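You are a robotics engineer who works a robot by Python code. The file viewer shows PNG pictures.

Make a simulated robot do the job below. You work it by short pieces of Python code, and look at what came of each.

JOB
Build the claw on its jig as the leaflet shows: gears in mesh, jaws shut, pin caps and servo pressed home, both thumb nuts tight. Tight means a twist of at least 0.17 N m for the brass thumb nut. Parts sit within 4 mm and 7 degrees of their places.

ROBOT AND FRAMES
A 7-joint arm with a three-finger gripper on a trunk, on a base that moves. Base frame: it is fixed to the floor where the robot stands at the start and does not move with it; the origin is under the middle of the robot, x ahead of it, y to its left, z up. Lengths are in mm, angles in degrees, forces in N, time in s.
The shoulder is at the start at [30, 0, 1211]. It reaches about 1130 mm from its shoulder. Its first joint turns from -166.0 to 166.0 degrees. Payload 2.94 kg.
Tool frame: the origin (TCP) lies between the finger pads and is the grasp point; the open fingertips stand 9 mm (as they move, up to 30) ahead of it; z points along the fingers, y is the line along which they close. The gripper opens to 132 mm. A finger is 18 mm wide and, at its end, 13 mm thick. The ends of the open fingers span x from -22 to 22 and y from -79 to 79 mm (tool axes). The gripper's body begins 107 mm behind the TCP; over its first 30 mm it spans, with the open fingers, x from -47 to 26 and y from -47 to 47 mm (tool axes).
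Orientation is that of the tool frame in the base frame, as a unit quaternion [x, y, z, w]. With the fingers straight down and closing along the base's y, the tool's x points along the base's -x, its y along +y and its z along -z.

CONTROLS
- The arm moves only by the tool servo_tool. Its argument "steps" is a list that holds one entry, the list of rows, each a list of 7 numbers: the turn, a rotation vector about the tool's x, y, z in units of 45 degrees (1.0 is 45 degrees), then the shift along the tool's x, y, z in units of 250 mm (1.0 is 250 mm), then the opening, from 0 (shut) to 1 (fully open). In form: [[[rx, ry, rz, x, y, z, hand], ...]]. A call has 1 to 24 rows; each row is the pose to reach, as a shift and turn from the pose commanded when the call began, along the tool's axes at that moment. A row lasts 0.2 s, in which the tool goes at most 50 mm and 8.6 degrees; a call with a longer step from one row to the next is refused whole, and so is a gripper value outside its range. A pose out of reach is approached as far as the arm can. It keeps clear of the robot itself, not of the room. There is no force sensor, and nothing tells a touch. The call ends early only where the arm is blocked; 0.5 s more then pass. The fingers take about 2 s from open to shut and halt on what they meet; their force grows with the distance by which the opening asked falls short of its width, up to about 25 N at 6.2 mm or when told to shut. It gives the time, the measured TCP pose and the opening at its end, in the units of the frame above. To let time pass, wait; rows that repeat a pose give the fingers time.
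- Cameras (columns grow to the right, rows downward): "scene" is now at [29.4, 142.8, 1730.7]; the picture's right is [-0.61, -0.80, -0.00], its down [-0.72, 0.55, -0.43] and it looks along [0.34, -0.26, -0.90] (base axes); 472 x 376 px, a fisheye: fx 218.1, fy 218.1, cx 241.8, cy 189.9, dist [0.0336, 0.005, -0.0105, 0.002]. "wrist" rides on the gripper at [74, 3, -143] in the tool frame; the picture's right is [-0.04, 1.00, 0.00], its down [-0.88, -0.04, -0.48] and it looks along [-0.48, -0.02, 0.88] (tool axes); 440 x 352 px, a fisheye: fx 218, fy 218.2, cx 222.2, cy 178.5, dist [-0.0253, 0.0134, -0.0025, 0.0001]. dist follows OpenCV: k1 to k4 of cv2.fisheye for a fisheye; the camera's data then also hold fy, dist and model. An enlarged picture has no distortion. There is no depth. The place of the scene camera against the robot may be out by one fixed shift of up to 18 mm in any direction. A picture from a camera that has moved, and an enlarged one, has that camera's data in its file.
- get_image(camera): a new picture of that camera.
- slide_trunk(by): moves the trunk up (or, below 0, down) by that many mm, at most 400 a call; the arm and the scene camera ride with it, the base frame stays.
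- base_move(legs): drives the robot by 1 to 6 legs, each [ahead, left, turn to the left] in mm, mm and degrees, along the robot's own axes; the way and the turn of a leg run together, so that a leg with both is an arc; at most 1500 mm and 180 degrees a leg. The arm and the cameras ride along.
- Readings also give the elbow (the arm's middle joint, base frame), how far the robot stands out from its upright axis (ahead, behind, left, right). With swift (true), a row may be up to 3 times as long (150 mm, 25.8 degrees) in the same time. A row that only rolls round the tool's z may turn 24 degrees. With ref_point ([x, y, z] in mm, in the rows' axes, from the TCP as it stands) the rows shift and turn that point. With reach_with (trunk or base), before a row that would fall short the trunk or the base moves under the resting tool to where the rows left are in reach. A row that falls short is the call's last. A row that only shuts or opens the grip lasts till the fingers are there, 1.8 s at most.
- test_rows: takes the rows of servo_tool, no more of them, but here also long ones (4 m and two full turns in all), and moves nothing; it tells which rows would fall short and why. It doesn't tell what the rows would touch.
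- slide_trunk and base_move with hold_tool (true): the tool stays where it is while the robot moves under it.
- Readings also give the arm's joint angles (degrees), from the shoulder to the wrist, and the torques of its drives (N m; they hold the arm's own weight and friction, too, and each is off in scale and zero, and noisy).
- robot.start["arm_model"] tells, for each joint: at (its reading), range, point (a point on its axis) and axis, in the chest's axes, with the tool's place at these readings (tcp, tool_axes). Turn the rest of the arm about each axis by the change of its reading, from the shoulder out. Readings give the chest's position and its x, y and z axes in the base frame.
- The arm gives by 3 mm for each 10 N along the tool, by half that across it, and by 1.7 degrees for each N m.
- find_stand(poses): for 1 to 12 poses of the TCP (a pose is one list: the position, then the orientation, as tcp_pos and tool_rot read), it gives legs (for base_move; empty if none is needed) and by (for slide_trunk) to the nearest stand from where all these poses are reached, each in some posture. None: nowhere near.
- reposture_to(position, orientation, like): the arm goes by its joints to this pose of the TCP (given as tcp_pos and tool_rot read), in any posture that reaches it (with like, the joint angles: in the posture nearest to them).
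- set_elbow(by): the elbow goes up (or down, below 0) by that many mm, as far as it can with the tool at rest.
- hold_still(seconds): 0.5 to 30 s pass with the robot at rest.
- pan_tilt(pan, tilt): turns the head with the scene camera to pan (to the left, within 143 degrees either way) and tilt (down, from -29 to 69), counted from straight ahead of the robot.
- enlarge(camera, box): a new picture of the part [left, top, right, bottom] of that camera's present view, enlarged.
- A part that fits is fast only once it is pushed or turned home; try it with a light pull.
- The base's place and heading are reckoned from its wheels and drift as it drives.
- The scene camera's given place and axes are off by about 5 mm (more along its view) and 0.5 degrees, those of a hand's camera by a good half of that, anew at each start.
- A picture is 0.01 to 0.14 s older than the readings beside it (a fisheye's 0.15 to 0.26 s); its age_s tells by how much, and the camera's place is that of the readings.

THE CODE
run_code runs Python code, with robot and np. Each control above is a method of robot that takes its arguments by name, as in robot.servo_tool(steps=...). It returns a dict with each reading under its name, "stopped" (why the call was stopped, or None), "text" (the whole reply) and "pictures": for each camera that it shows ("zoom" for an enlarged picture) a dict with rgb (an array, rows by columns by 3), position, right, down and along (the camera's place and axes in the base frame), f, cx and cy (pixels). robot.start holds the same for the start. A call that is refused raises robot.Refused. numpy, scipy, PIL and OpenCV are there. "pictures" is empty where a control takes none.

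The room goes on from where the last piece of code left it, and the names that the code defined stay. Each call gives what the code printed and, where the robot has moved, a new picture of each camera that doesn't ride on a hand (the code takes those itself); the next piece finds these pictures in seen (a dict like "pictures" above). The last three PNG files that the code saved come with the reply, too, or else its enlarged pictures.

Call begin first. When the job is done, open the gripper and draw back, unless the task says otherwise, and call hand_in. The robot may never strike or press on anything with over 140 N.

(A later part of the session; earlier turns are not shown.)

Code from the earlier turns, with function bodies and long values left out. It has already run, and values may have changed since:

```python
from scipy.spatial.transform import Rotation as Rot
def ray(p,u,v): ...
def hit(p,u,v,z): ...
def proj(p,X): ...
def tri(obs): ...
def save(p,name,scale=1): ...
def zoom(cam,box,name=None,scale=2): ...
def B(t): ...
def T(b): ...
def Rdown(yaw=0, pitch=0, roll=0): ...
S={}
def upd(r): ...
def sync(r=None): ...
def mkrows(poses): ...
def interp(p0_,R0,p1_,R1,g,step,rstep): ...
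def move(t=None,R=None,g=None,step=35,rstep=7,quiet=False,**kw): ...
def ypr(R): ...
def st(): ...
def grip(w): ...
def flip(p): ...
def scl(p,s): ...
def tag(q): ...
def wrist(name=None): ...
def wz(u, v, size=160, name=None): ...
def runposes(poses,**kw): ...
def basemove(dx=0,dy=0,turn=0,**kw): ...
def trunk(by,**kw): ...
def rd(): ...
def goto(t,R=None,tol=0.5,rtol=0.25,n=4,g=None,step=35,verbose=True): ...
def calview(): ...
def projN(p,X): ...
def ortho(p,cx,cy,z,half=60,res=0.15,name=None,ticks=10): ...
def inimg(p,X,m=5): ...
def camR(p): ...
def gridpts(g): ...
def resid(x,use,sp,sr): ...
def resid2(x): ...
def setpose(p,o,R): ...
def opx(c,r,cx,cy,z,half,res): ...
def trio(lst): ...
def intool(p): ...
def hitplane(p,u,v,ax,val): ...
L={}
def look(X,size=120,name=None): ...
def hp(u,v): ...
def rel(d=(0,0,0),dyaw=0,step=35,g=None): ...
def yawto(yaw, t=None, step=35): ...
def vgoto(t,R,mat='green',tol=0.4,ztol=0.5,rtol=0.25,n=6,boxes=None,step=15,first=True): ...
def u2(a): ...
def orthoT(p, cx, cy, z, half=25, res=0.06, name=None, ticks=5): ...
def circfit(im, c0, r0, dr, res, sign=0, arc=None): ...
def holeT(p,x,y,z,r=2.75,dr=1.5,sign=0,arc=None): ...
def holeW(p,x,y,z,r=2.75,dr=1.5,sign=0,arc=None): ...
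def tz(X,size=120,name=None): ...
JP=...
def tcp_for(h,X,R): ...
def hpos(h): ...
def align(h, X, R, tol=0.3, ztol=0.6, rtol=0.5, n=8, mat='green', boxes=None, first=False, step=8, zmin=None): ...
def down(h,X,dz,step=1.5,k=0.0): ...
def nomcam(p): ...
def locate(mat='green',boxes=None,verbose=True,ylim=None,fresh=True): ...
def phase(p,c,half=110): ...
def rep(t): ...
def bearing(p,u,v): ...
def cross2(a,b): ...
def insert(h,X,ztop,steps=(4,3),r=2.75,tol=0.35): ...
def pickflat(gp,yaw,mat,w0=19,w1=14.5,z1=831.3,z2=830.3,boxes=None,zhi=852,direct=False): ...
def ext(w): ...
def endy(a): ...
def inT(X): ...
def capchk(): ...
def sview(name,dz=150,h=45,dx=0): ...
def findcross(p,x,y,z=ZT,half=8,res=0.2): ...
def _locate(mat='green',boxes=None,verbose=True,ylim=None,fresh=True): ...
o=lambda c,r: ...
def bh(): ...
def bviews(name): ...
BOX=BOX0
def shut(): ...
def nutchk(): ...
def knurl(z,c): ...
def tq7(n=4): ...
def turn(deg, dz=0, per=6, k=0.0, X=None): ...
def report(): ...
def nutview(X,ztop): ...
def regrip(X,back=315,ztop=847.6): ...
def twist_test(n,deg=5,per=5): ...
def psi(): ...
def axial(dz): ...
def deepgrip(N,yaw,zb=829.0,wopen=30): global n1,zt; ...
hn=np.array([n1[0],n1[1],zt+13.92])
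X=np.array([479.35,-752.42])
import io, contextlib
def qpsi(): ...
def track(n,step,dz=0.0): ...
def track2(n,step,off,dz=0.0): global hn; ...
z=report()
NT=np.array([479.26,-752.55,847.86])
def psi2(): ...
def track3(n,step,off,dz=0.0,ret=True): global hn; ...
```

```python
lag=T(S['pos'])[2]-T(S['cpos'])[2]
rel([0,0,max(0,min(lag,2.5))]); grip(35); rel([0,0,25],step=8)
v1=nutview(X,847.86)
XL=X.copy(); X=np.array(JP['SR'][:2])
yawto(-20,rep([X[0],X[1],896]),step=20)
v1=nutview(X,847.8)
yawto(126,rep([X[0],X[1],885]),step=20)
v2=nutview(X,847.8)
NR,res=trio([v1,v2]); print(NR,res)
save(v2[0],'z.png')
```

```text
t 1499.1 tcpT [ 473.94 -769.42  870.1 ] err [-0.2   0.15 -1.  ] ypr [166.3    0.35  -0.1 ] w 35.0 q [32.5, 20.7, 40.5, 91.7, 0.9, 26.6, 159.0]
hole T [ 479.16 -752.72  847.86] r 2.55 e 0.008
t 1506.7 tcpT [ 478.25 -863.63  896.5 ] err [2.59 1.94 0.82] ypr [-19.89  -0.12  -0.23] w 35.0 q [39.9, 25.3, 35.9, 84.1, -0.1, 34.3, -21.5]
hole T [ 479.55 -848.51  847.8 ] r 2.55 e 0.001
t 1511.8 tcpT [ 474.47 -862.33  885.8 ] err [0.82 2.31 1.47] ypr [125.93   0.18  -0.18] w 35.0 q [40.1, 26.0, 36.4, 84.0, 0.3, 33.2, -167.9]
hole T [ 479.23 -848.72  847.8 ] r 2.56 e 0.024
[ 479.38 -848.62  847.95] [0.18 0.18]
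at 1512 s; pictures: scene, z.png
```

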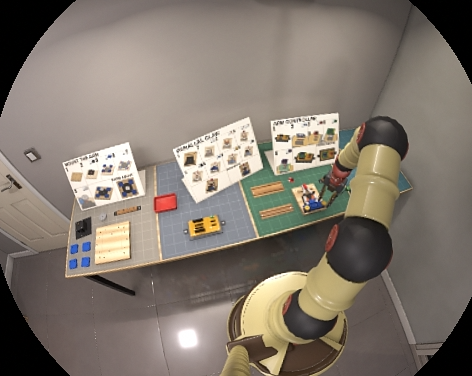

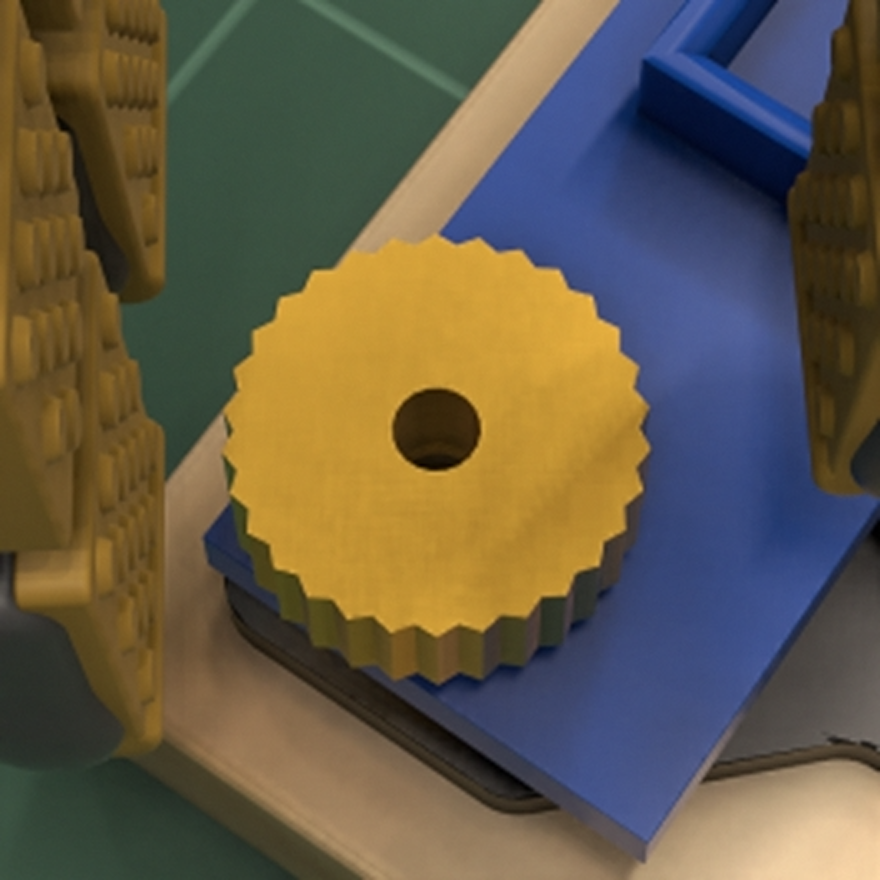

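```python
NT=np.array([NR[0],NR[1],847.9]); X=NT[:2].copy()
align(hn,[*X,833.6],Rdown(ypr(L['rot'])[0]),rtol=0.5,tol=0.6,ztol=0.5,n=8,step=5)
grip(28.5); grip(0); rel([0,0,-0.4]); report()
track3(16,8,[0,0]); track3(16,8,[-1.2,0]); save(S['pz'],'z.png')
```

```text
e [ 0.34 -0.06  0.84] 0.10
   e [ 0.4   0.06 -0.03] 0.09
point at [ 479.78 -848.56  833.57] tcp [ 480.36 -847.89  870.72] ypr [126.95  -0.02  -0.08] w 35.0 t 1514.6
t 1515.4 tcpT [ 473.66 -865.22  871.6 ] err [1.28 1.34 2.32] ypr [125.82   0.11  -0.04] w 28.6 q [40.3, 27.5, 36.8, 83.3, 0.4, 32.2, -168.0]
t 1516.4 tcpT [ 472.84 -865.8   870.8 ] err [0.47 0.76 1.52] ypr [125.78  -0.07  -0.22] w 24.0 q [40.2, 27.6, 36.8, 83.2, 0.2, 32.2, -167.8]
yaw 126.90 (cmd-true -0.90) bottom [ 479.15 -848.62  832.72] lag 1.9 hole [-0.24  0.92] knurl 1.57 (0.16) q7 -167.8 tq -39.47 -0.05 w 24.0
  yaw 118 d 0.2 amp 0.12 nut [ 0.32  0.84 21.99] w 24.0 dy -1.37 t7 -0.04
  yaw 110 d 0.7 amp 0.13 nut [-0.04  0.69 21.97] w 24.0 dy -1.33 t7 -0.1
  yaw 102 d 0.3 amp 0.13 nut [-0.14  0.74 21.95] w 24.0 dy -1.39 t7 -0.07
  yaw 94 d 0.6 amp 0.14 nut [-0.12  0.91 22.12] w 24.0 dy -1.25 t7 -0.03
  yaw 86 d 0.3 amp 0.13 nut [-0.09  0.85 22.37] w 24.0 dy -1.41 t7 0.03
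  yaw 78 d 0.5 amp 0.14 nut [-0.32  0.66 22.36] w 24.0 dy -1.46 t7 0.08
  yaw 70 d 0.8 amp 0.14 nut [-0.19  0.8  22.2 ] w 24.0 dy -1.24 t7 0.0
  yaw 62 d 0.4 amp 0.14 nut [-0.36  0.85 22.19] w 24.0 dy -1.02 t7 -0.06
  yaw 54 d 0.4 amp 0.14 nut [ 0.11  0.85 22.06] w 24.0 dy -1.31 t7 -0.02
  yaw 46 d 1.0 amp 0.13 nut [-0.67  0.48 22.28] w 24.0 dy -1.11 t7 -0.2
  yaw 38 d 2.2 amp 0.14 nut [ 0.08  0.76 22.38] w 23.7 dy -1.41 t7 -0.12
  yaw 30 d 2.7 amp 0.13 nut [-0.44  0.76 22.3 ] w 24.2 dy -1.19 t7 0.08
  yaw 22 d 0.1 amp 0.15 nut [ 0.19  0.95 22.14] w 24.2 dy -1.30 t7 0.02
  yaw 14 d 0.5 amp 0.14 nut [ 0.14  0.75 21.95] w 24.2 dy -1.20 t7 0.1
  yaw 6 d 0.5 amp 0.13 nut [ 0.26  0.77 21.8 ] w 23.5 dy -1.25 t7 0.01
  yaw -2 d 1.0 amp 0.13 nut [-0.37  0.78 21.84] w 23.8 dy -1.34 t7 0.02
total 12.3 q7 -40.1 lag 0.7
  yaw -10 d 0.0 amp 0.14 nut [ 0.11  0.95 21.72] w 23.8 dy -1.23 t7 0.03
  yaw -18 d 0.4 amp 0.09 nut [-0.34  0.68 21.93] w 23.8 dy -1.25 t7 -0.14
  yaw -26 d 0.8 amp 0.12 nut [-1.37  0.46 22.03] w 23.8 dy -1.55 t7 0.03
  yaw -34 d 0.2 amp 0.10 nut [-0.52  0.79 21.95] w 23.8 dy -1.02 t7 -0.03
  yaw -42 d 0.9 amp 0.11 nut [-0.08  0.95 22.31] w 23.8 dy -1.34 t7 0.06
  yaw -50 d 1.1 amp 0.12 nut [-0.09  0.79 22.52] w 23.8 dy -1.11 t7 0.08
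  yaw -58 d 1.4 amp 0.13 nut [-0.12  0.7  22.55] w 23.6 dy -1.10 t7 -0.13
  yaw -66 d 0.7 amp 0.11 nut [-0.3   0.76 22.23] w 23.9 dy -1.29 t7 0.11
  yaw -74 d 0.5 amp 0.13 nut [-0.09  0.93 22.16] w 23.9 dy -1.47 t7 0.0
  yaw -82 d 0.3 amp 0.13 nut [ 0.03  0.81 22.21] w 23.9 dy -1.52 t7 0.09
  yaw -90 d 0.5 amp 0.12 nut [-0.68  0.44 22.23] w 23.9 dy -1.49 t7 0.19
  yaw -98 d 0.7 amp 0.10 nut [-0.39  0.78 22.32] w 23.9 dy -1.13 t7 0.03
  yaw -106 d 0.4 amp 0.11 nut [ 0.12  0.96 22.47] w 23.9 dy -1.25 t7 0.17
  yaw -114 d 0.3 amp 0.10 nut [-0.04  0.83 22.46] w 23.9 dy -1.49 t7 -0.03
  yaw -122 d 0.4 amp 0.10 nut [ 0.36  0.75 22.37] w 23.6 dy -1.17 t7 -0.02
  yaw -130 d 0.7 amp 0.09 nut [-0.23  0.76 22.18] w 24.0 dy -1.49 t7 -0.03
total 9.3 q7 87.0 lag 2.5
at 1560 s; pictures: scene, z.png
```

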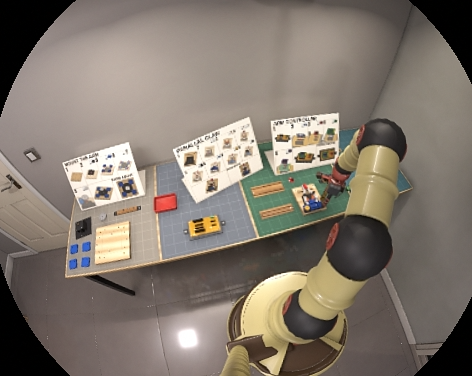

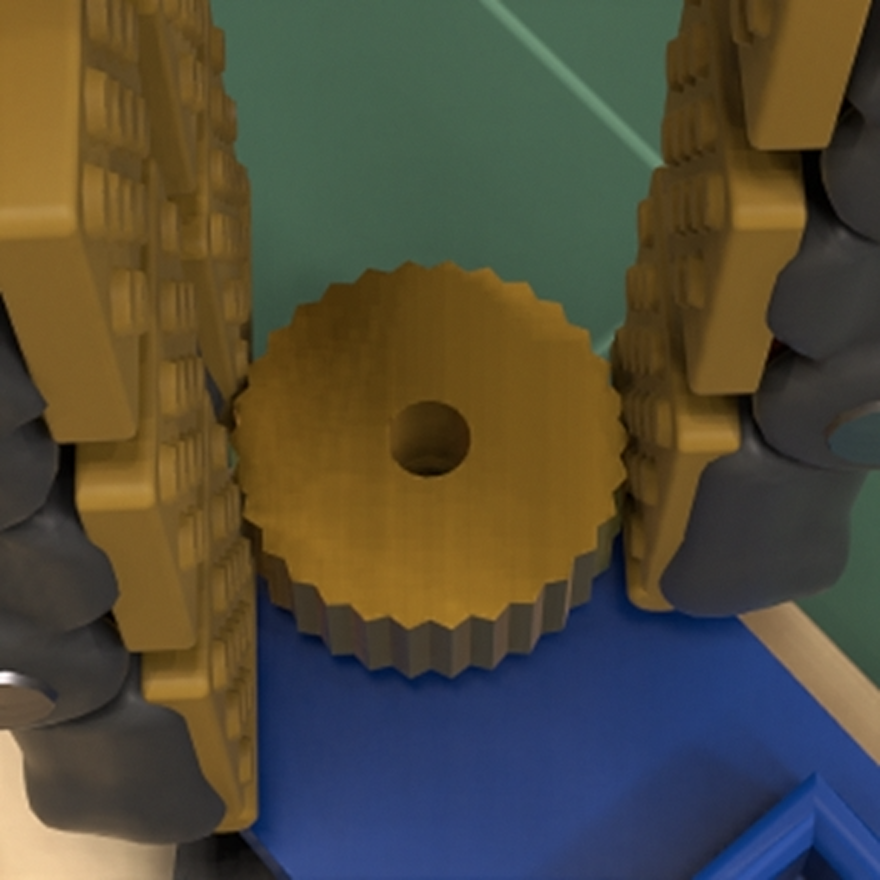

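```python
def track4(n,step,off=(0,0)):
    with contextlib.redirect_stdout(io.StringIO()) as f:
        track3(n,step,off)
    ls=f.getvalue().strip().split('\n')
    rows=[l.split() for l in ls if l.startswith('  yaw') or l.startswith('yaw')]
    print('d',' '.join(r[3] for r in rows)); print('  mean dy %.2f t7 %.3f'%(np.mean([float(r[r.index('dy')+1]) for r in rows]),np.mean([float(r[-1]) for r in rows])),ls[-1],'bottom %.2f'%hpos(hn)[2])
track4(8,8)
z=regrip(X,312,ztop=847.85)
track4(19,8); track4(19,8); save(S['pz'],'z.png')
```

```text
d 0.4 0.3 0.3 1.0 0.2 0.3 0.3 0.7
  mean dy -1.30 t7 0.010 total 3.6 q7 151.7 lag 1.5 bottom 832.70
t 1572.7 tcpT [ 472.94 -865.83  871.7 ] err [1.16 0.49 1.3 ] ypr [166.3    0.23   0.01] w 34.5 q [40.3, 27.1, 37.0, 83.4, 0.1, 32.0, 151.8]
hole T [ 479.35 -848.74  847.85] r 2.55 e 0.024
hole T [ 479.44 -848.44  847.85] r 2.55 e 0.002
NUT top [ 479.39 -848.59  847.86] [0.16 0.16] bottom 833.9401296768391
   e [-0.25 -0.49 -0.06] 0.37
   e [ 0.03 -0.16  0.11] 0.37
point at [ 479.42 -848.75  834.25] tcp [ 480.29 -848.3   871.4 ] ypr [119.06  -0.35   0.09] w 34.7 t 1582.5
t 1583.3 tcpT [ 474.63 -864.79  871.1 ] err [1.29 1.44 0.69] ypr [117.99   0.17   0.42] w 28.0 q [40.0, 27.4, 36.9, 83.0, -0.6, 32.5, -159.0]
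t 1584.3 tcpT [ 473.56 -865.19  871.4 ] err [0.22 1.05 0.99] ypr [118.1    0.3    0.13] w 23.6 q [40.1, 27.1, 37.1, 83.3, -0.2, 31.9, -159.4]
yaw 118.99 (cmd-true -0.99) bottom [ 478.81 -848.47  834.21] lag 1.7 hole [0.81 0.77] knurl -5.36 (0.11) q7 -159.4 tq -39.46 -0.18 w 23.6
d 0.7 0.1 0.5 0.3 0.6 0.5 0.2 0.2 0.6 0.3 0.1 0.4 0.4 0.3 0.1 0.8 0.4 0.2 0.6
  mean dy -1.33 t7 -0.046 total 7.3 q7 -9.0 lag 0.8 bottom 833.29
d -0.1 2.5 4.9 3.5 0.3 0.1 0.5 0.5 0.2 0.0 0.7 0.4 0.3 0.0 0.6 0.6 -0.0 0.1 0.5
  mean dy -1.33 t7 0.022 total 15.8 q7 143.4 lag -0.5 bottom 832.99
at 1636 s; pictures: scene, z.png
```

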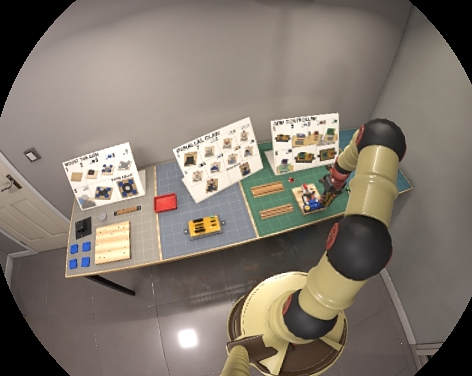

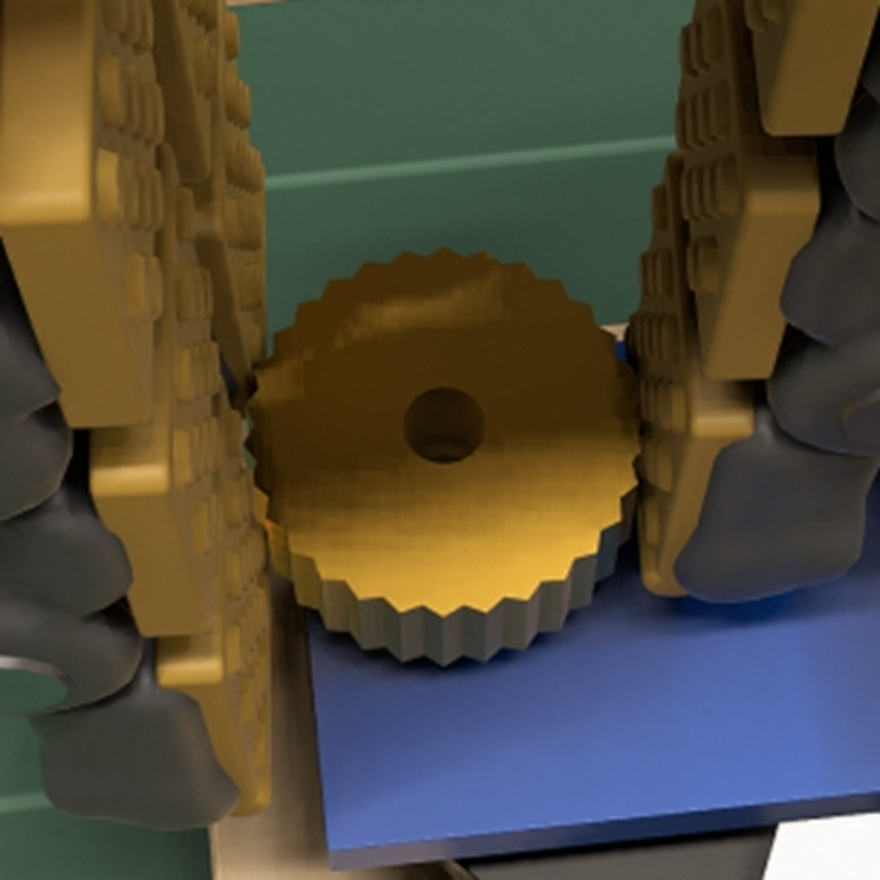

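```python
for k in range(2):
    with contextlib.redirect_stdout(io.StringIO()) as f:
        z=regrip(X,304,ztop=847.85)
    print([l for l in f.getvalue().split('\n') if l.startswith('NUT')])
    track4(19,8); track4(19,8,(-1.0,0))
save(S['pz'],'z.png')
```

```text
['NUT top [ 479.39 -848.59  847.84] [0.13 0.13] bottom 833.922633512747']
d 1.0 -0.2 0.3 0.4 0.4 0.2 0.1 0.3 0.5 0.6 0.4 0.4 0.3 0.1 0.1 0.4 0.5 -0.2 0.3
  mean dy -1.32 t7 -0.033 total 6.0 q7 -8.5 lag -1.0 bottom 833.21
d 0.8 0.6 0.3 0.3 0.5 0.2 0.1 0.2 0.5 0.1 0.3 0.1 0.6 0.0 0.2 0.5 0.0 0.1 0.1
  mean dy -1.34 t7 -0.051 total 5.5 q7 143.4 lag 0.1 bottom 834.00
['NUT top [ 479.39 -848.58  847.84] [0.13 0.13] bottom 833.9218569250545']
d 0.6 0.2 0.3 0.1 0.2 0.6 0.2 0.1 0.3 0.8 0.1 0.2 0.2 0.6 0.2 -0.1 0.7 0.2 -0.0
  mean dy -1.33 t7 -0.032 total 5.5 q7 -7.9 lag 0.2 bottom 833.61
d 0.4 0.5 0.7 0.2 0.3 0.4 0.2 0.1 0.1 0.3 0.1 0.1 0.2 0.4 0.1 0.3 -0.1 0.4 0.1
  mean dy -1.29 t7 -0.015 total 4.8 q7 144.7 lag 1.0 bottom 833.70
at 1767 s; pictures: scene, z.png
```

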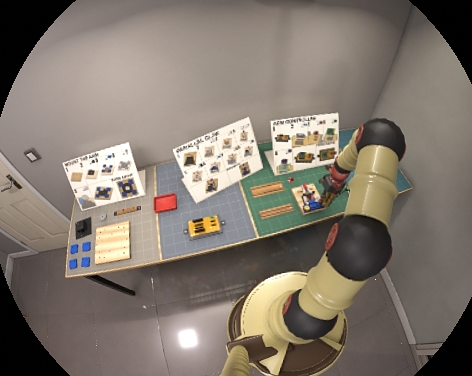

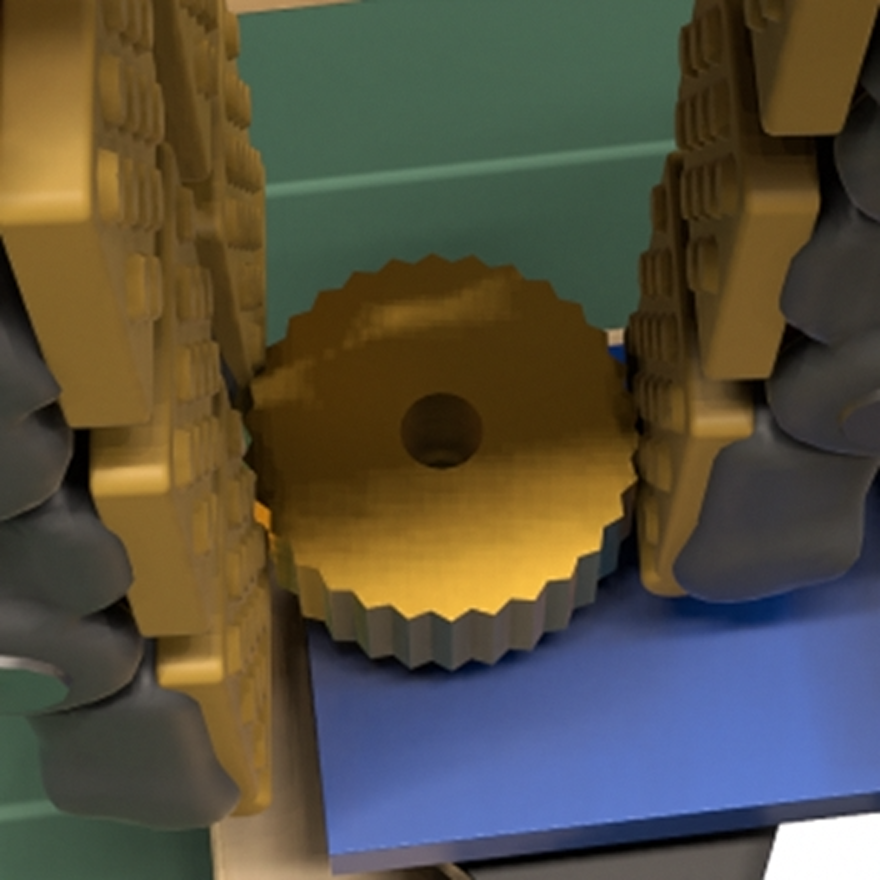

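```python
with contextlib.redirect_stdout(io.StringIO()):
    regrip(X,200,ztop=847.85)
def yawnow():
    locate(verbose=False,fresh=False); return ypr(L['rot'])[0]
def t7avg(n=25):
    v=[]
    for i in range(n):
        r=robot.get_image(camera='wrist')
        if 'joint torques' in r: v.append(r['joint torques'][6])
    return np.mean(v) if v else None
for k in range(4):
    turn(12); t0=S['r']['time']; ys=[]
    for i in range(4):
        y=yawnow(); ys.append((round(S['r']['time']-t0,1),round(y,3)))
    with contextlib.redirect_stdout(io.StringIO()): grip(31)
    y2=yawnow()
    print(ys,'released %.3f'%y2,'windup first %.3f last %.3f'%(ys[0][1]-y2,ys[-1][1]-y2))
    with contextlib.redirect_stdout(io.StringIO()): grip(0)
save(psi2() and S['pz'],'z.png')
```

```text
Traceback (most recent call last):
  File "code146", line 14, in <module>
    y=yawnow(); ys.append((round(S['r']['time']-t0,1),round(y,3)))
  File "code146", line 4, in yawnow
    locate(verbose=False,fresh=False); return ypr(L['rot'])[0]
    ~~~~~~^^^^^^^^^^^^^^^^^^^^^^^^^^^
  File "code40", line 8, in locate
    out=_locate(mat,boxes,verbose,ylim,fresh)
  File "code87", line 34, in _locate
    if len(PP)<4: raise RuntimeError('few crosses %d'%len(PP))
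                  ^^^^^^^^^^^^^^^^^^^^^^^^^^^^^^^^^^^^^^^^^^^^
RuntimeError: few crosses 1
at 1781 s; pictures: scene, 9109_zoom.png, 9110_zoom.png, 9111_zoom.png
```

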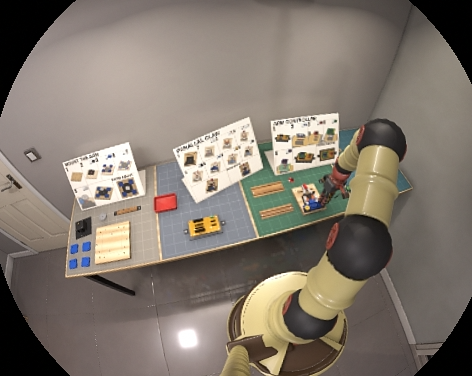

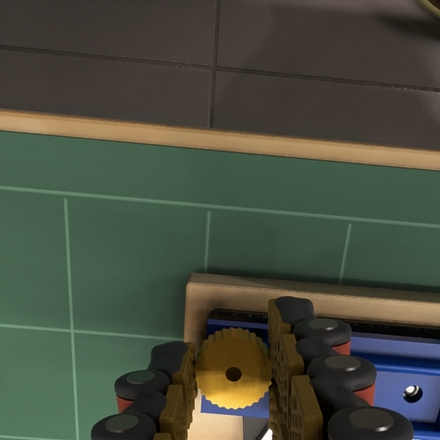

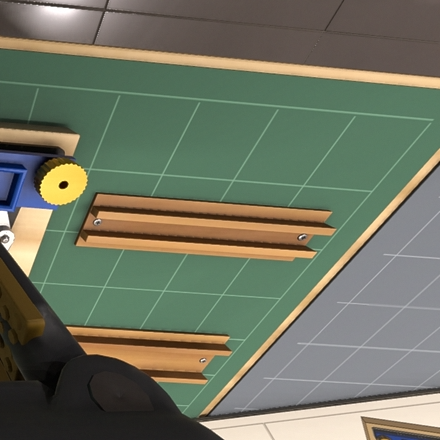

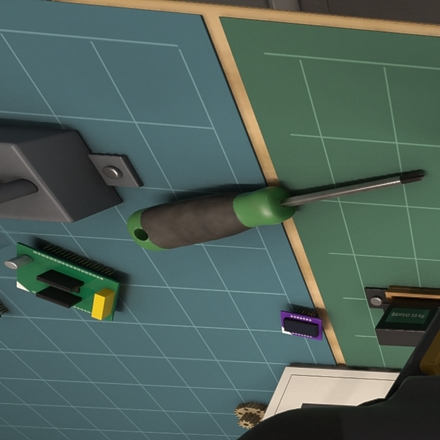

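```python
def yawnow():
    locate(verbose=False); return ypr(L['rot'])[0]
print(yawnow(), L['pos'], S['w'], S['r']['joint angles'])
for k in range(4):
    turn(12); t0=S['r']['time']; ys=[]
    for i in range(3):
        y=yawnow(); ys.append((round(S['r']['time']-t0,1),round(float(y),3)))
    with contextlib.redirect_stdout(io.StringIO()): grip(31)
    y2=yawnow()
    print(ys,'released %.3f'%y2,'windup first %.3f last %.3f'%(ys[0][1]-y2,ys[-1][1]-y2))
    with contextlib.redirect_stdout(io.StringIO()): grip(0)
save(psi2() and S['pz'],'z.png')
```

```text
3.3771318920334013 [ 479.21 -849.36  870.48] 24.0 [40.4, 27.6, 37.0, 82.8, 0.2, 32.5, -44.3]
[(0.5, -8.611), (1.0, -8.649), (1.5, -8.689)] released -8.692 windup first 0.081 last 0.003
[(0.5, -20.789), (1.0, -20.809), (1.5, -20.837)] released -20.850 windup first 0.061 last 0.013
[(0.5, -32.927), (1.0, -32.943), (1.5, -32.961)] released -32.954 windup first 0.027 last -0.007
[(0.5, -44.59), (1.0, -44.626), (1.5, -44.658)] released -44.725 windup first 0.135 last 0.067
at 1801 s; pictures: scene, z.png
```

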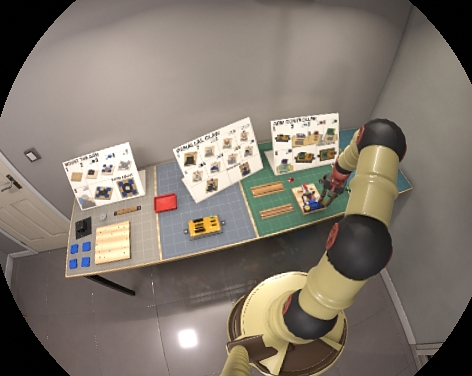

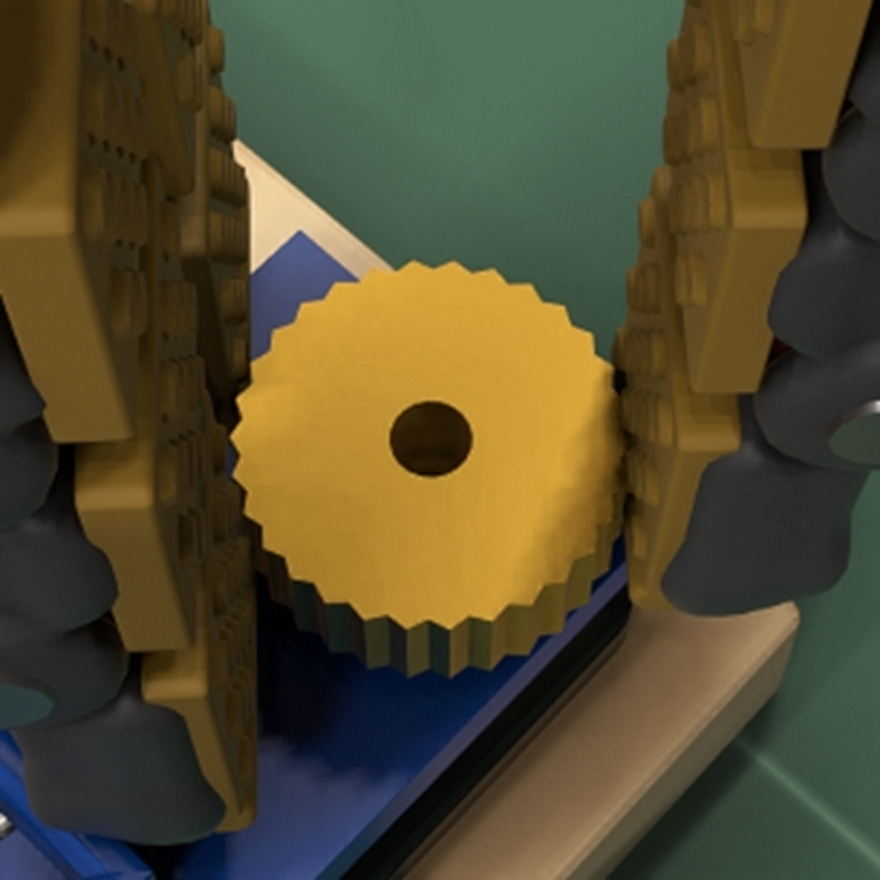

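```python
locate(verbose=False); print(hpos(hn)); 
if hpos(hn)[2]<833.6: rel([0,0,0.6])
v0=psi2()[0]
for k in range(6):
    c=S['cpos']+S['crot'].apply(hn); poses=[]
    for i in range(1,25):
        R=S['crot']*Rot.from_euler('z',3.0*((i+2)//3),degrees=True)
        poses.append((c-R.apply(hn),R,S['grip']))
    runposes(poses); S['yaw']-=24
    v=psi2()[0]; print('d %.1f'%((v-v0+2)%12-2),'bottom %.2f'%hpos(hn)[2],S['r']['joint angles'][6]); v0=v
save(S['pz'],'z.png')
```

```text
[ 479.24 -847.8   833.03]
d 3.7 bottom 833.02 27.8
d 0.8 bottom 832.92 51.1
d 0.6 bottom 833.04 75.9
d 0.9 bottom 832.94 99.8
d 0.7 bottom 832.89 124.0
d 0.3 bottom 832.84 148.6
at 1835 s; pictures: scene, z.png
```

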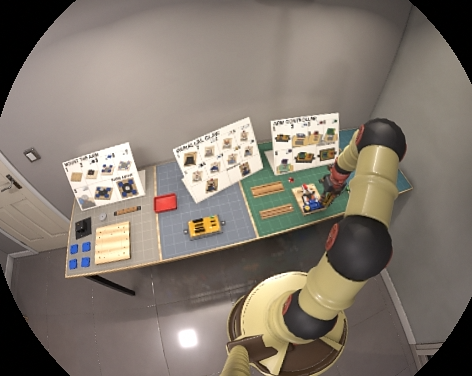

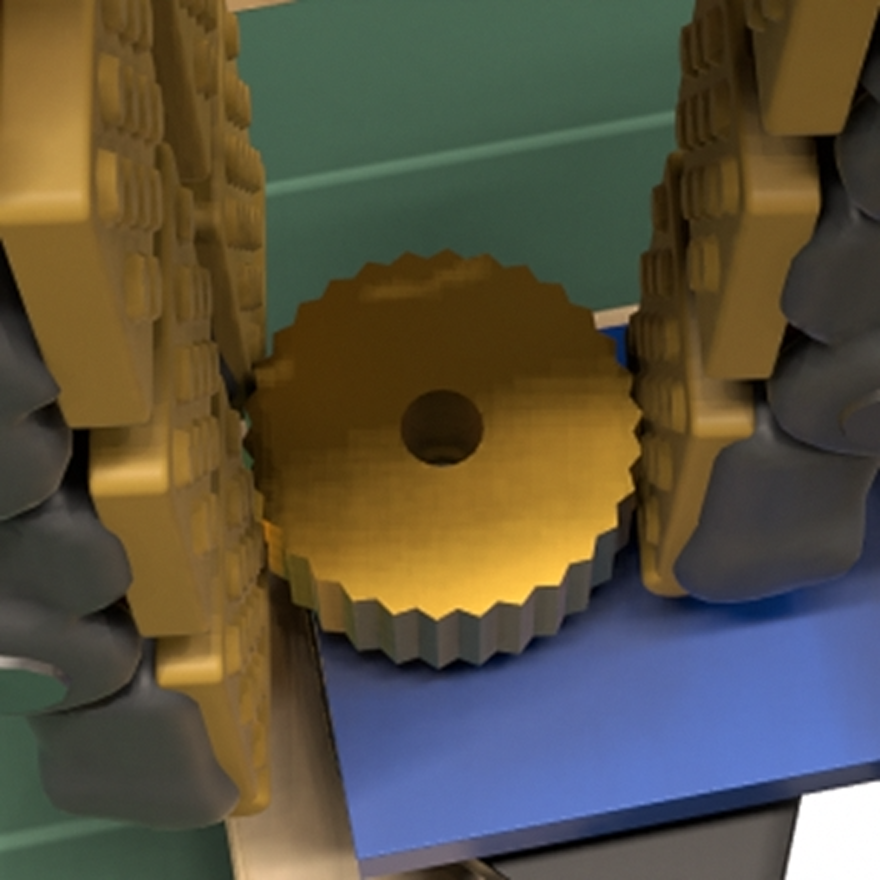

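```python
lag=T(S['pos'])[2]-T(S['cpos'])[2]
rel([0,0,max(0,min(lag,2.5))]); grip(36); rel([0,0,30],step=8)
yawto(0,rep([560,-800,935]),step=20); grip(110); locate()
wrist('w.png')
z=look([545,-800,830],300); ortho(z,545,-800,835,85,0.2,'o.png')
```

```text
t 1836.2 tcpT [ 472.27 -863.31  869.7 ] err [-0.74  2.25  0.05] ypr [169.97   0.11   0.12] w 35.9 q [40.1, 27.1, 37.3, 83.3, -0.2, 32.0, 148.5]
t 1842.6 tcpT [ 554.94 -815.68  934.3 ] err [ 0.39  1.04 -0.22] ypr [0.12 0.23 0.04] w 35.9 q [31.8, 26.2, 32.7, 80.2, 0.1, 40.8, -33.5]
t 1844.0 tcpT [ 554.43 -815.62  934.2 ] err [-0.12  1.1  -0.32] ypr [ 0.12  0.13 -0.1 ] w 109.8 q [31.7, 26.0, 32.8, 80.4, -0.1, 40.6, -33.2]
loc [ 559.86 -796.48  934.84] ypr [ 1.12  0.14 -0.06] n 34 good 34 med 0.08 W [ 5.24 19.2   0.74] w 109.8
   Wyaw 1.02
at 1845 s; pictures: scene, w.png, o.png
```

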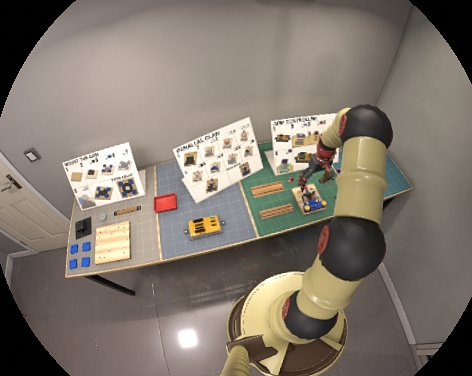

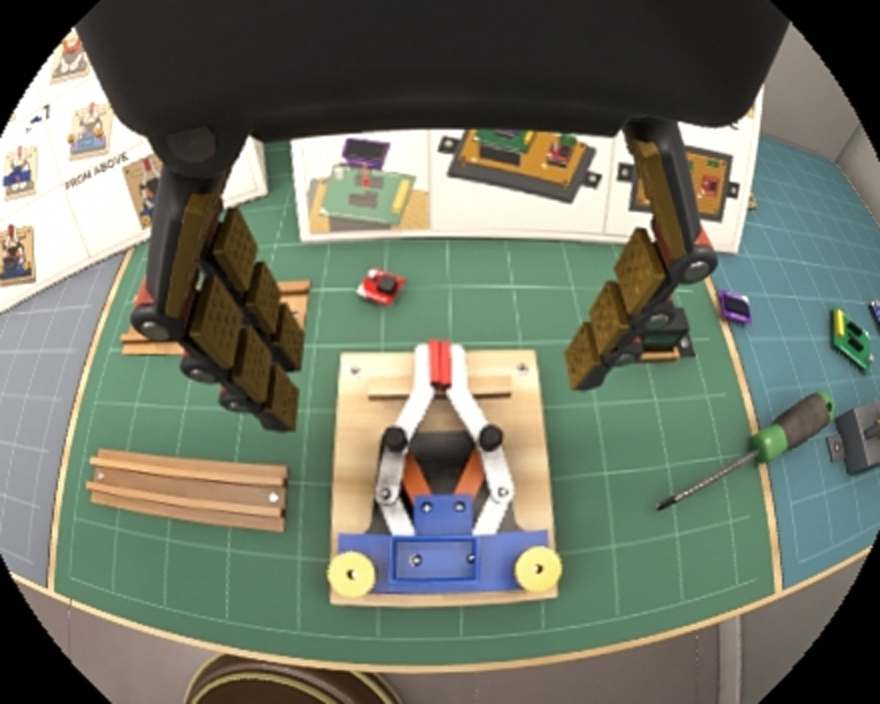

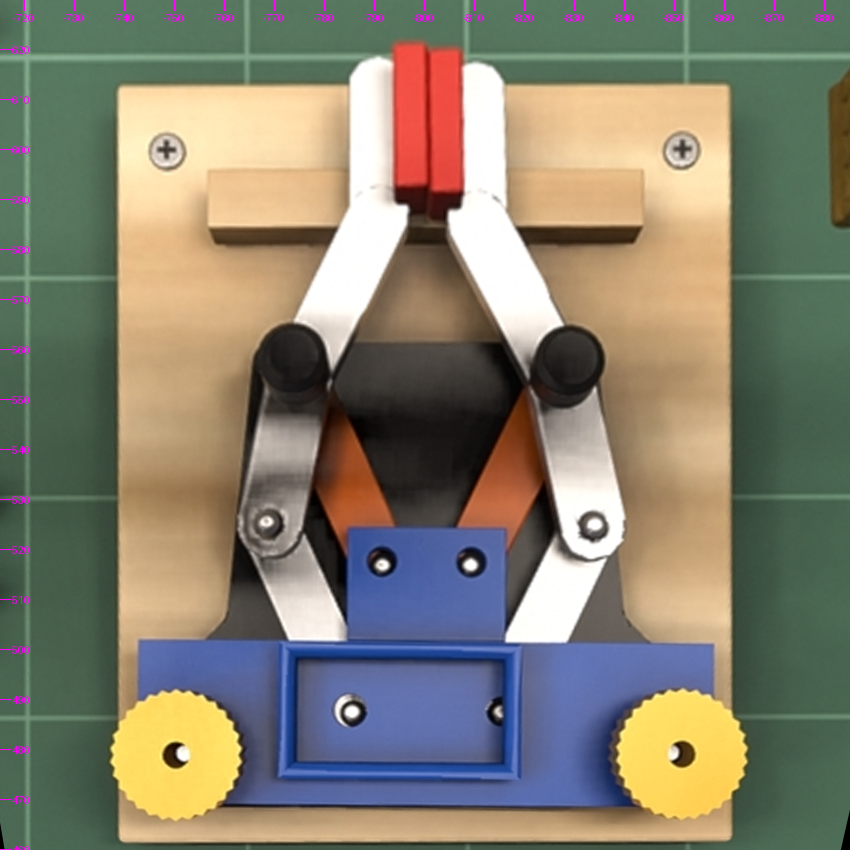

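```python
z=look([605,-801,837],90); ortho(z,605,-801,837,22,0.05,'o1.png',ticks=5)
z=look([487,-795,840],130); ortho(z,487.3,-795.3,840.5,28,0.07,'o2.png',ticks=5); zpocket=z
move(rep([625,-957,935]),step=25); locate(); wrist('w.png')
```

```text
t 1846.5 tcpT [ 620.92 -972.78  934.2 ] err [ 1.16  3.42 -0.06] ypr [ 0.12  0.13 -0.1 ] w 109.8 q [38.9, 48.4, 20.5, 54.5, -0.1, 56.3, -40.5]
loc [ 628.48 -953.15  933.52] ypr [1.12 0.09 0.08] n 29 good 27 med 0.12 W [ 8.4  19.99 -0.28] w 109.8
   Wyaw 1.01
at 1847 s; pictures: scene, o1.png, o2.png, w.png
```

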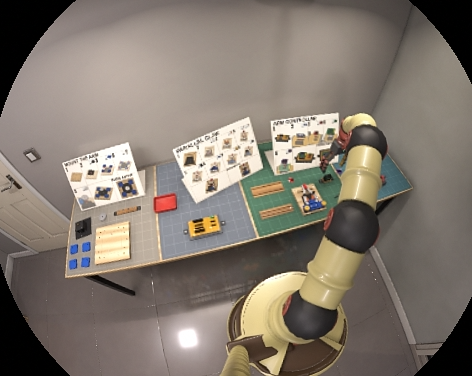

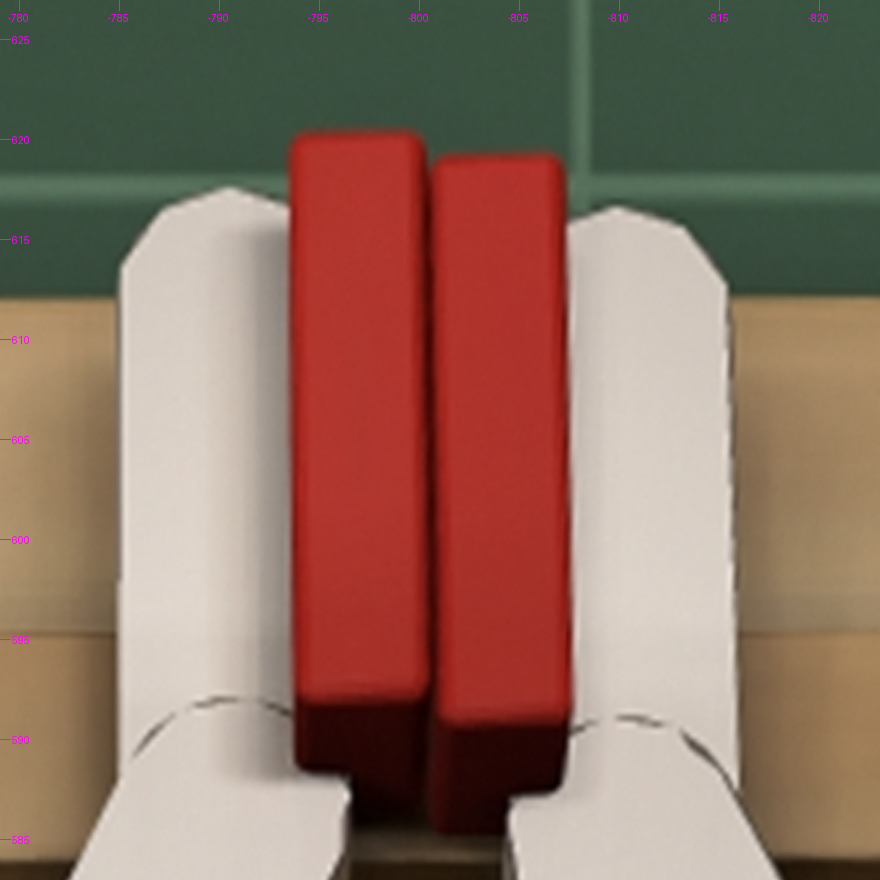

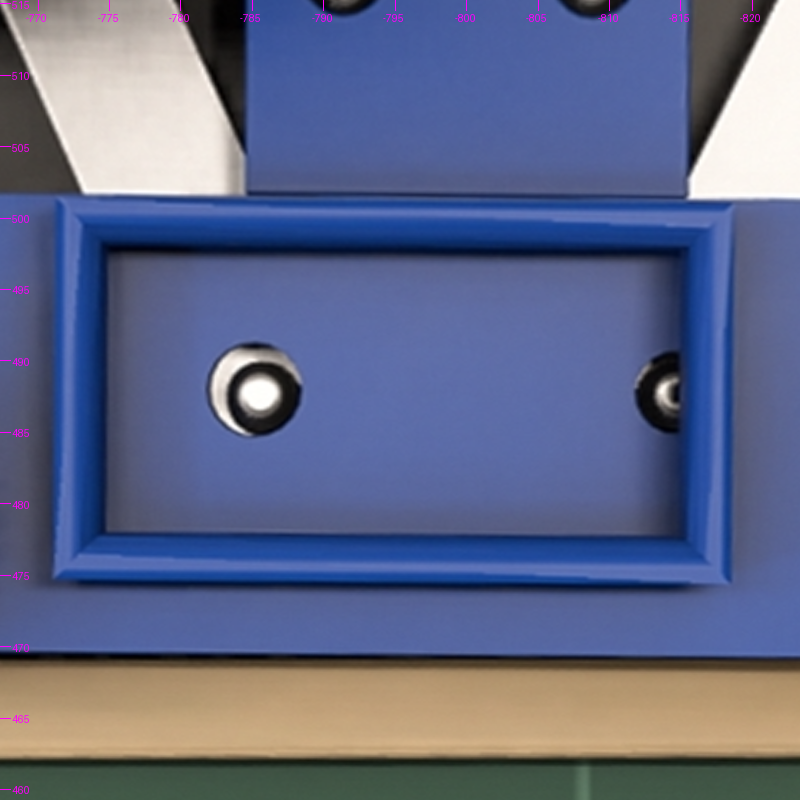

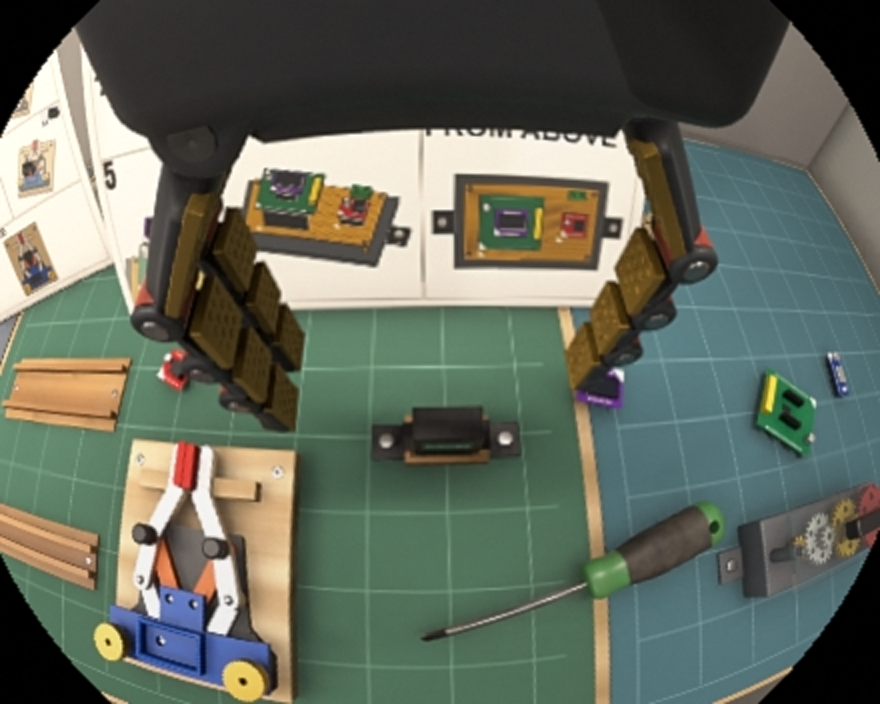

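```python
sa=look([632,-957,835],110,'sa.png')
move(rep([560,-957,905]),step=25); locate()
sb=look([632,-957,828],120,'sb.png')
move(rep([590,-890,915]),step=25); locate()
sc=look([632,-957,828],130,'sc.png')
```

```text
t 1848.0 tcpT [ 551.96 -975.88  905.3 ] err [0.36 1.12 0.02] ypr [ 0.01 -0.1  -0.13] w 109.8 q [42.6, 42.2, 26.1, 63.1, 0.0, 48.1, -44.2]
loc [ 561.07 -956.91  904.98] ypr [ 1.14  0.11 -0.04] n 20 good 19 med 0.08 W [ 9.36 18.78 -0.52] w 109.8
   Wyaw 1.02
t 1850.2 tcpT [ 580.83 -906.04  914.9 ] err [ 0.19  2.74 -0.62] ypr [ 0.12  0.15 -0.21] w 109.8 q [36.8, 37.8, 27.9, 67.6, -0.1, 46.4, -38.3]
loc [ 588.33 -887.2   916.02] ypr [ 1.12  0.17 -0.01] n 24 good 23 med 0.11 W [ 8.12 19.48  1.32] w 109.8
   Wyaw 1.01
at 1851 s; pictures: scene, sa.png, sb.png, sc.png
```

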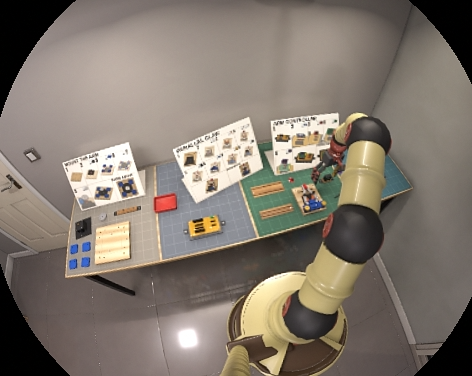

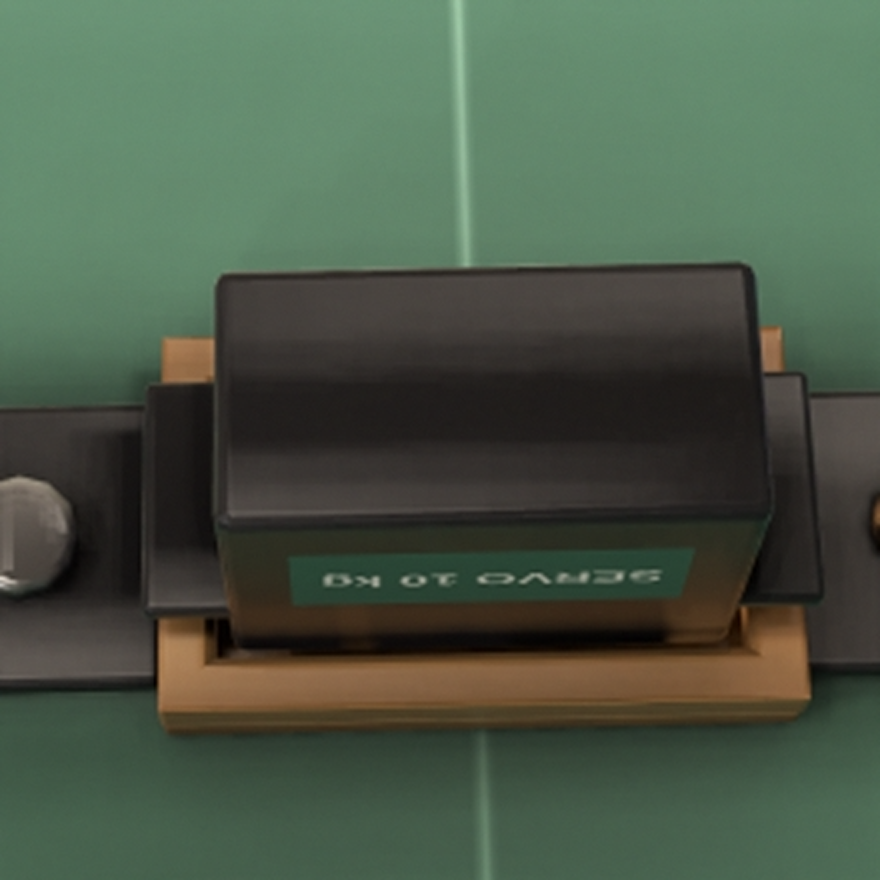

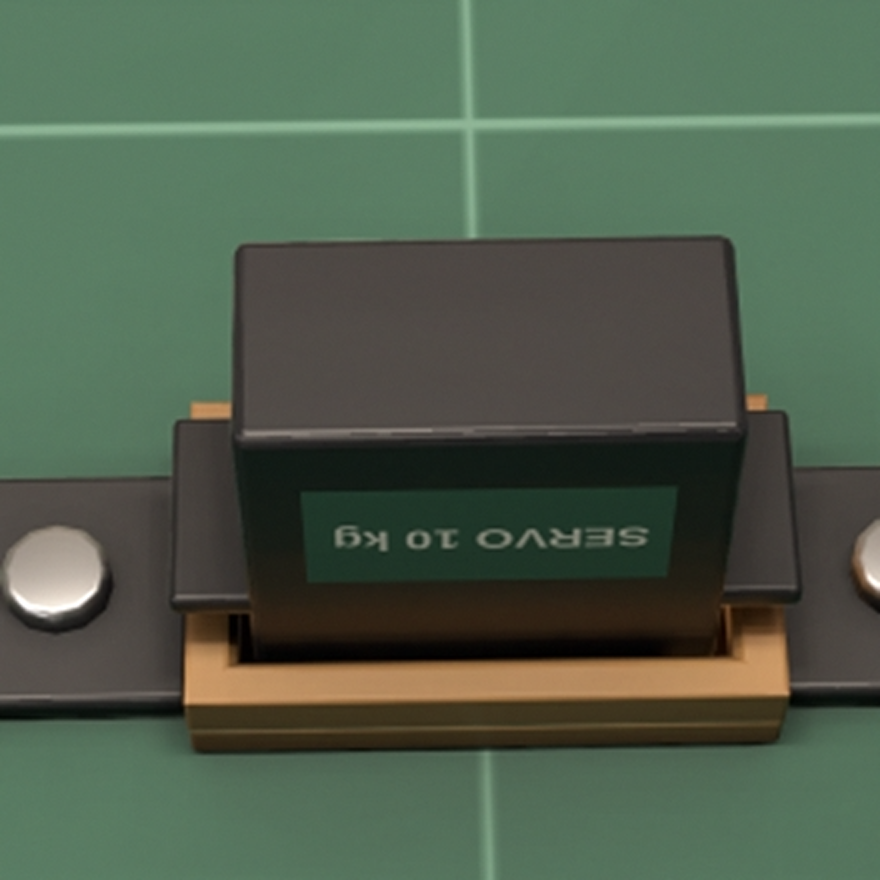

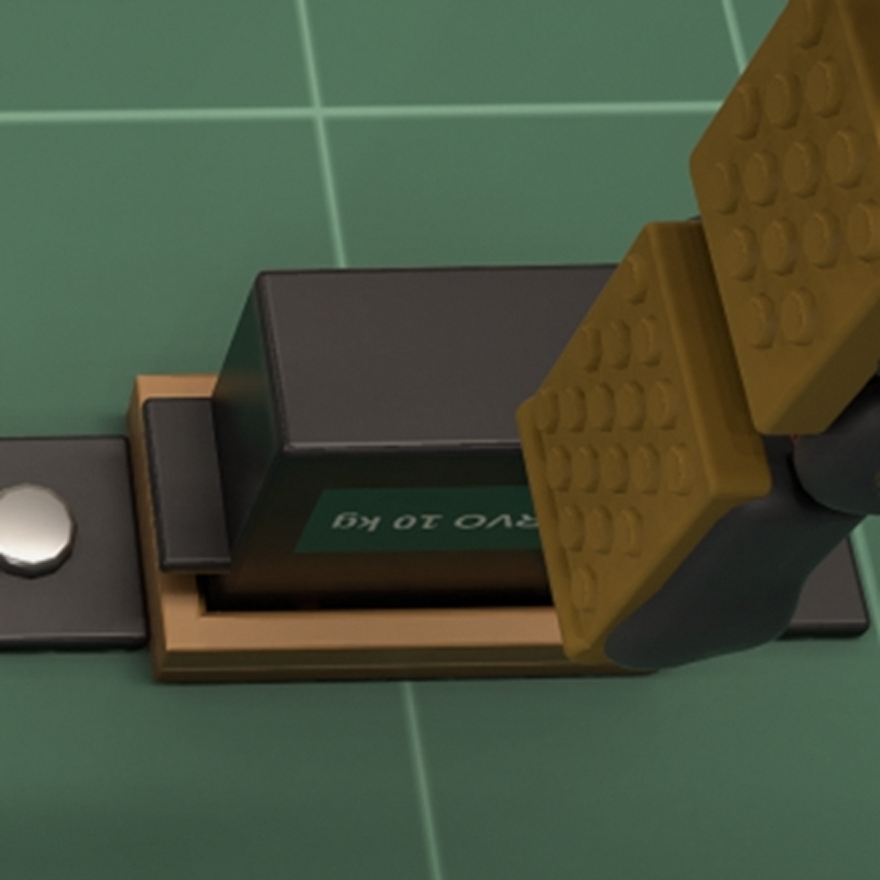

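```python
def rayp(p,u,v):
    d=p['along']+p['right']*(u-p['cx'])/p['f']+p['down']*(v-p['cy'])/p.get('fy',p['f']); d/=np.linalg.norm(d); return p['position'],d
def trip(obs):
    A=np.zeros((3,3)); b=np.zeros(3); rs=[rayp(*o) for o in obs]
    for o,d in rs: M=np.eye(3)-np.outer(d,d); A+=M; b+=M@o
    x=np.linalg.solve(A,b); return T(x),[round(float(np.linalg.norm(np.cross(x-o,d))),2) for o,d in rs]
print(sa['rgb'].shape,sa.get('model'))
for nm,a,b in [('top TL',(217,273),(235,243)),('top TR',(752,263),(733,236)),('top BL',(217,524),(233,440)),('top BR',(774,514),(746,433)),
  ('earL T',(146,384),(174,420)),('earL B',(145,610),(171,600)),('earR T',(807,373),(788,410)),('earR B',(824,597),(802,592)),
  ('holder FL',(158,712),(184,704)),('holder FR',(811,699),(790,695)),('holder RL',(163,338),(191,403)),('holder RR',(781,327),(767,394)),('label TL',(288,557),(301,492)),('label BR',(685,596),(667,576))]:
    print(nm,*trip([(sa,*a),(sb,*b)]))
print(trip([(sa,217,273),(sb,235,243),(sc,258,271)]),trip([(sa,217,524),(sb,233,440),(sc,284,449)]))
```

```text
(880, 880, 3) None
top TL [ 641.93 -940.2   842.85] [0.07, 0.07]
top TR [ 641.97 -980.17  842.86] [0.06, 0.06]
top BL [ 622.89 -940.34  843.12] [0.05, 0.05]
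top BR [ 622.83 -980.18  843.21] [0.12, 0.12]
earL T [ 641.76 -933.31  817.66] [0.05, 0.05]
earL B [ 623.24 -933.56  818.16] [0.05, 0.05]
earR T [ 641.44 -986.95  818.4 ] [0.02, 0.02]
earR B [ 623.36 -986.96  817.78] [0.04, 0.04]
holder FL [ 616.84 -934.28  811.49] [0.03, 0.03]
holder FR [ 616.89 -986.14  811.38] [0.02, 0.02]
holder RL [ 647.84 -934.21  811.25] [0.06, 0.06]
holder RR [ 647.71 -986.08  811.63] [0.07, 0.07]
label TL [ 622.2  -945.29  836.55] [0.01, 0.01]
label BR [ 622.47 -975.39  822.29] [0.18, 0.18]
(array([ 641.87, -940.21,  842.84]), [0.09, 0.09, 0.12]) (array([ 622.98, -940.32,  843.09]), [0.11, 0.08, 0.15])
at 1851 s; pictures: none, as the robot has not moved
```

```python
SV=np.array([632.35,-960.2,843.0])
grip(90)
yawto(-180,rep([628,-960,935]),step=20); locate(boxes=BOX)
sd=look([632,-960,828],110,'sd.png'); print(S['r']['joint angles'])
```

```text
t 1851.4 tcpT [ 580.69 -907.15  915.5 ] err [ 0.05  1.64 -0.02] ypr [ 0.12  0.15 -0.21] w 89.4 q [36.8, 37.9, 27.8, 67.5, -0.1, 46.6, -38.4]
t 1856.8 tcpT [ 620.79 -976.83  934.5 ] err [0.92 2.65 0.82] ypr [-179.88   -0.05    0.34] w 89.4 q [39.1, 49.0, 20.2, 53.9, -0.2, 56.5, 139.3]
loc [ 627.75 -957.76  934.23] ypr [-178.9    -0.18    0.12] n 30 good 29 med 0.09 W [ 6.55 18.78 -0.27] w 89.4
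   Wyaw 0.99
[39.1, 49.1, 20.1, 53.8, -0.2, 56.8, 139.4]
at 1857 s; pictures: scene, sd.png
```

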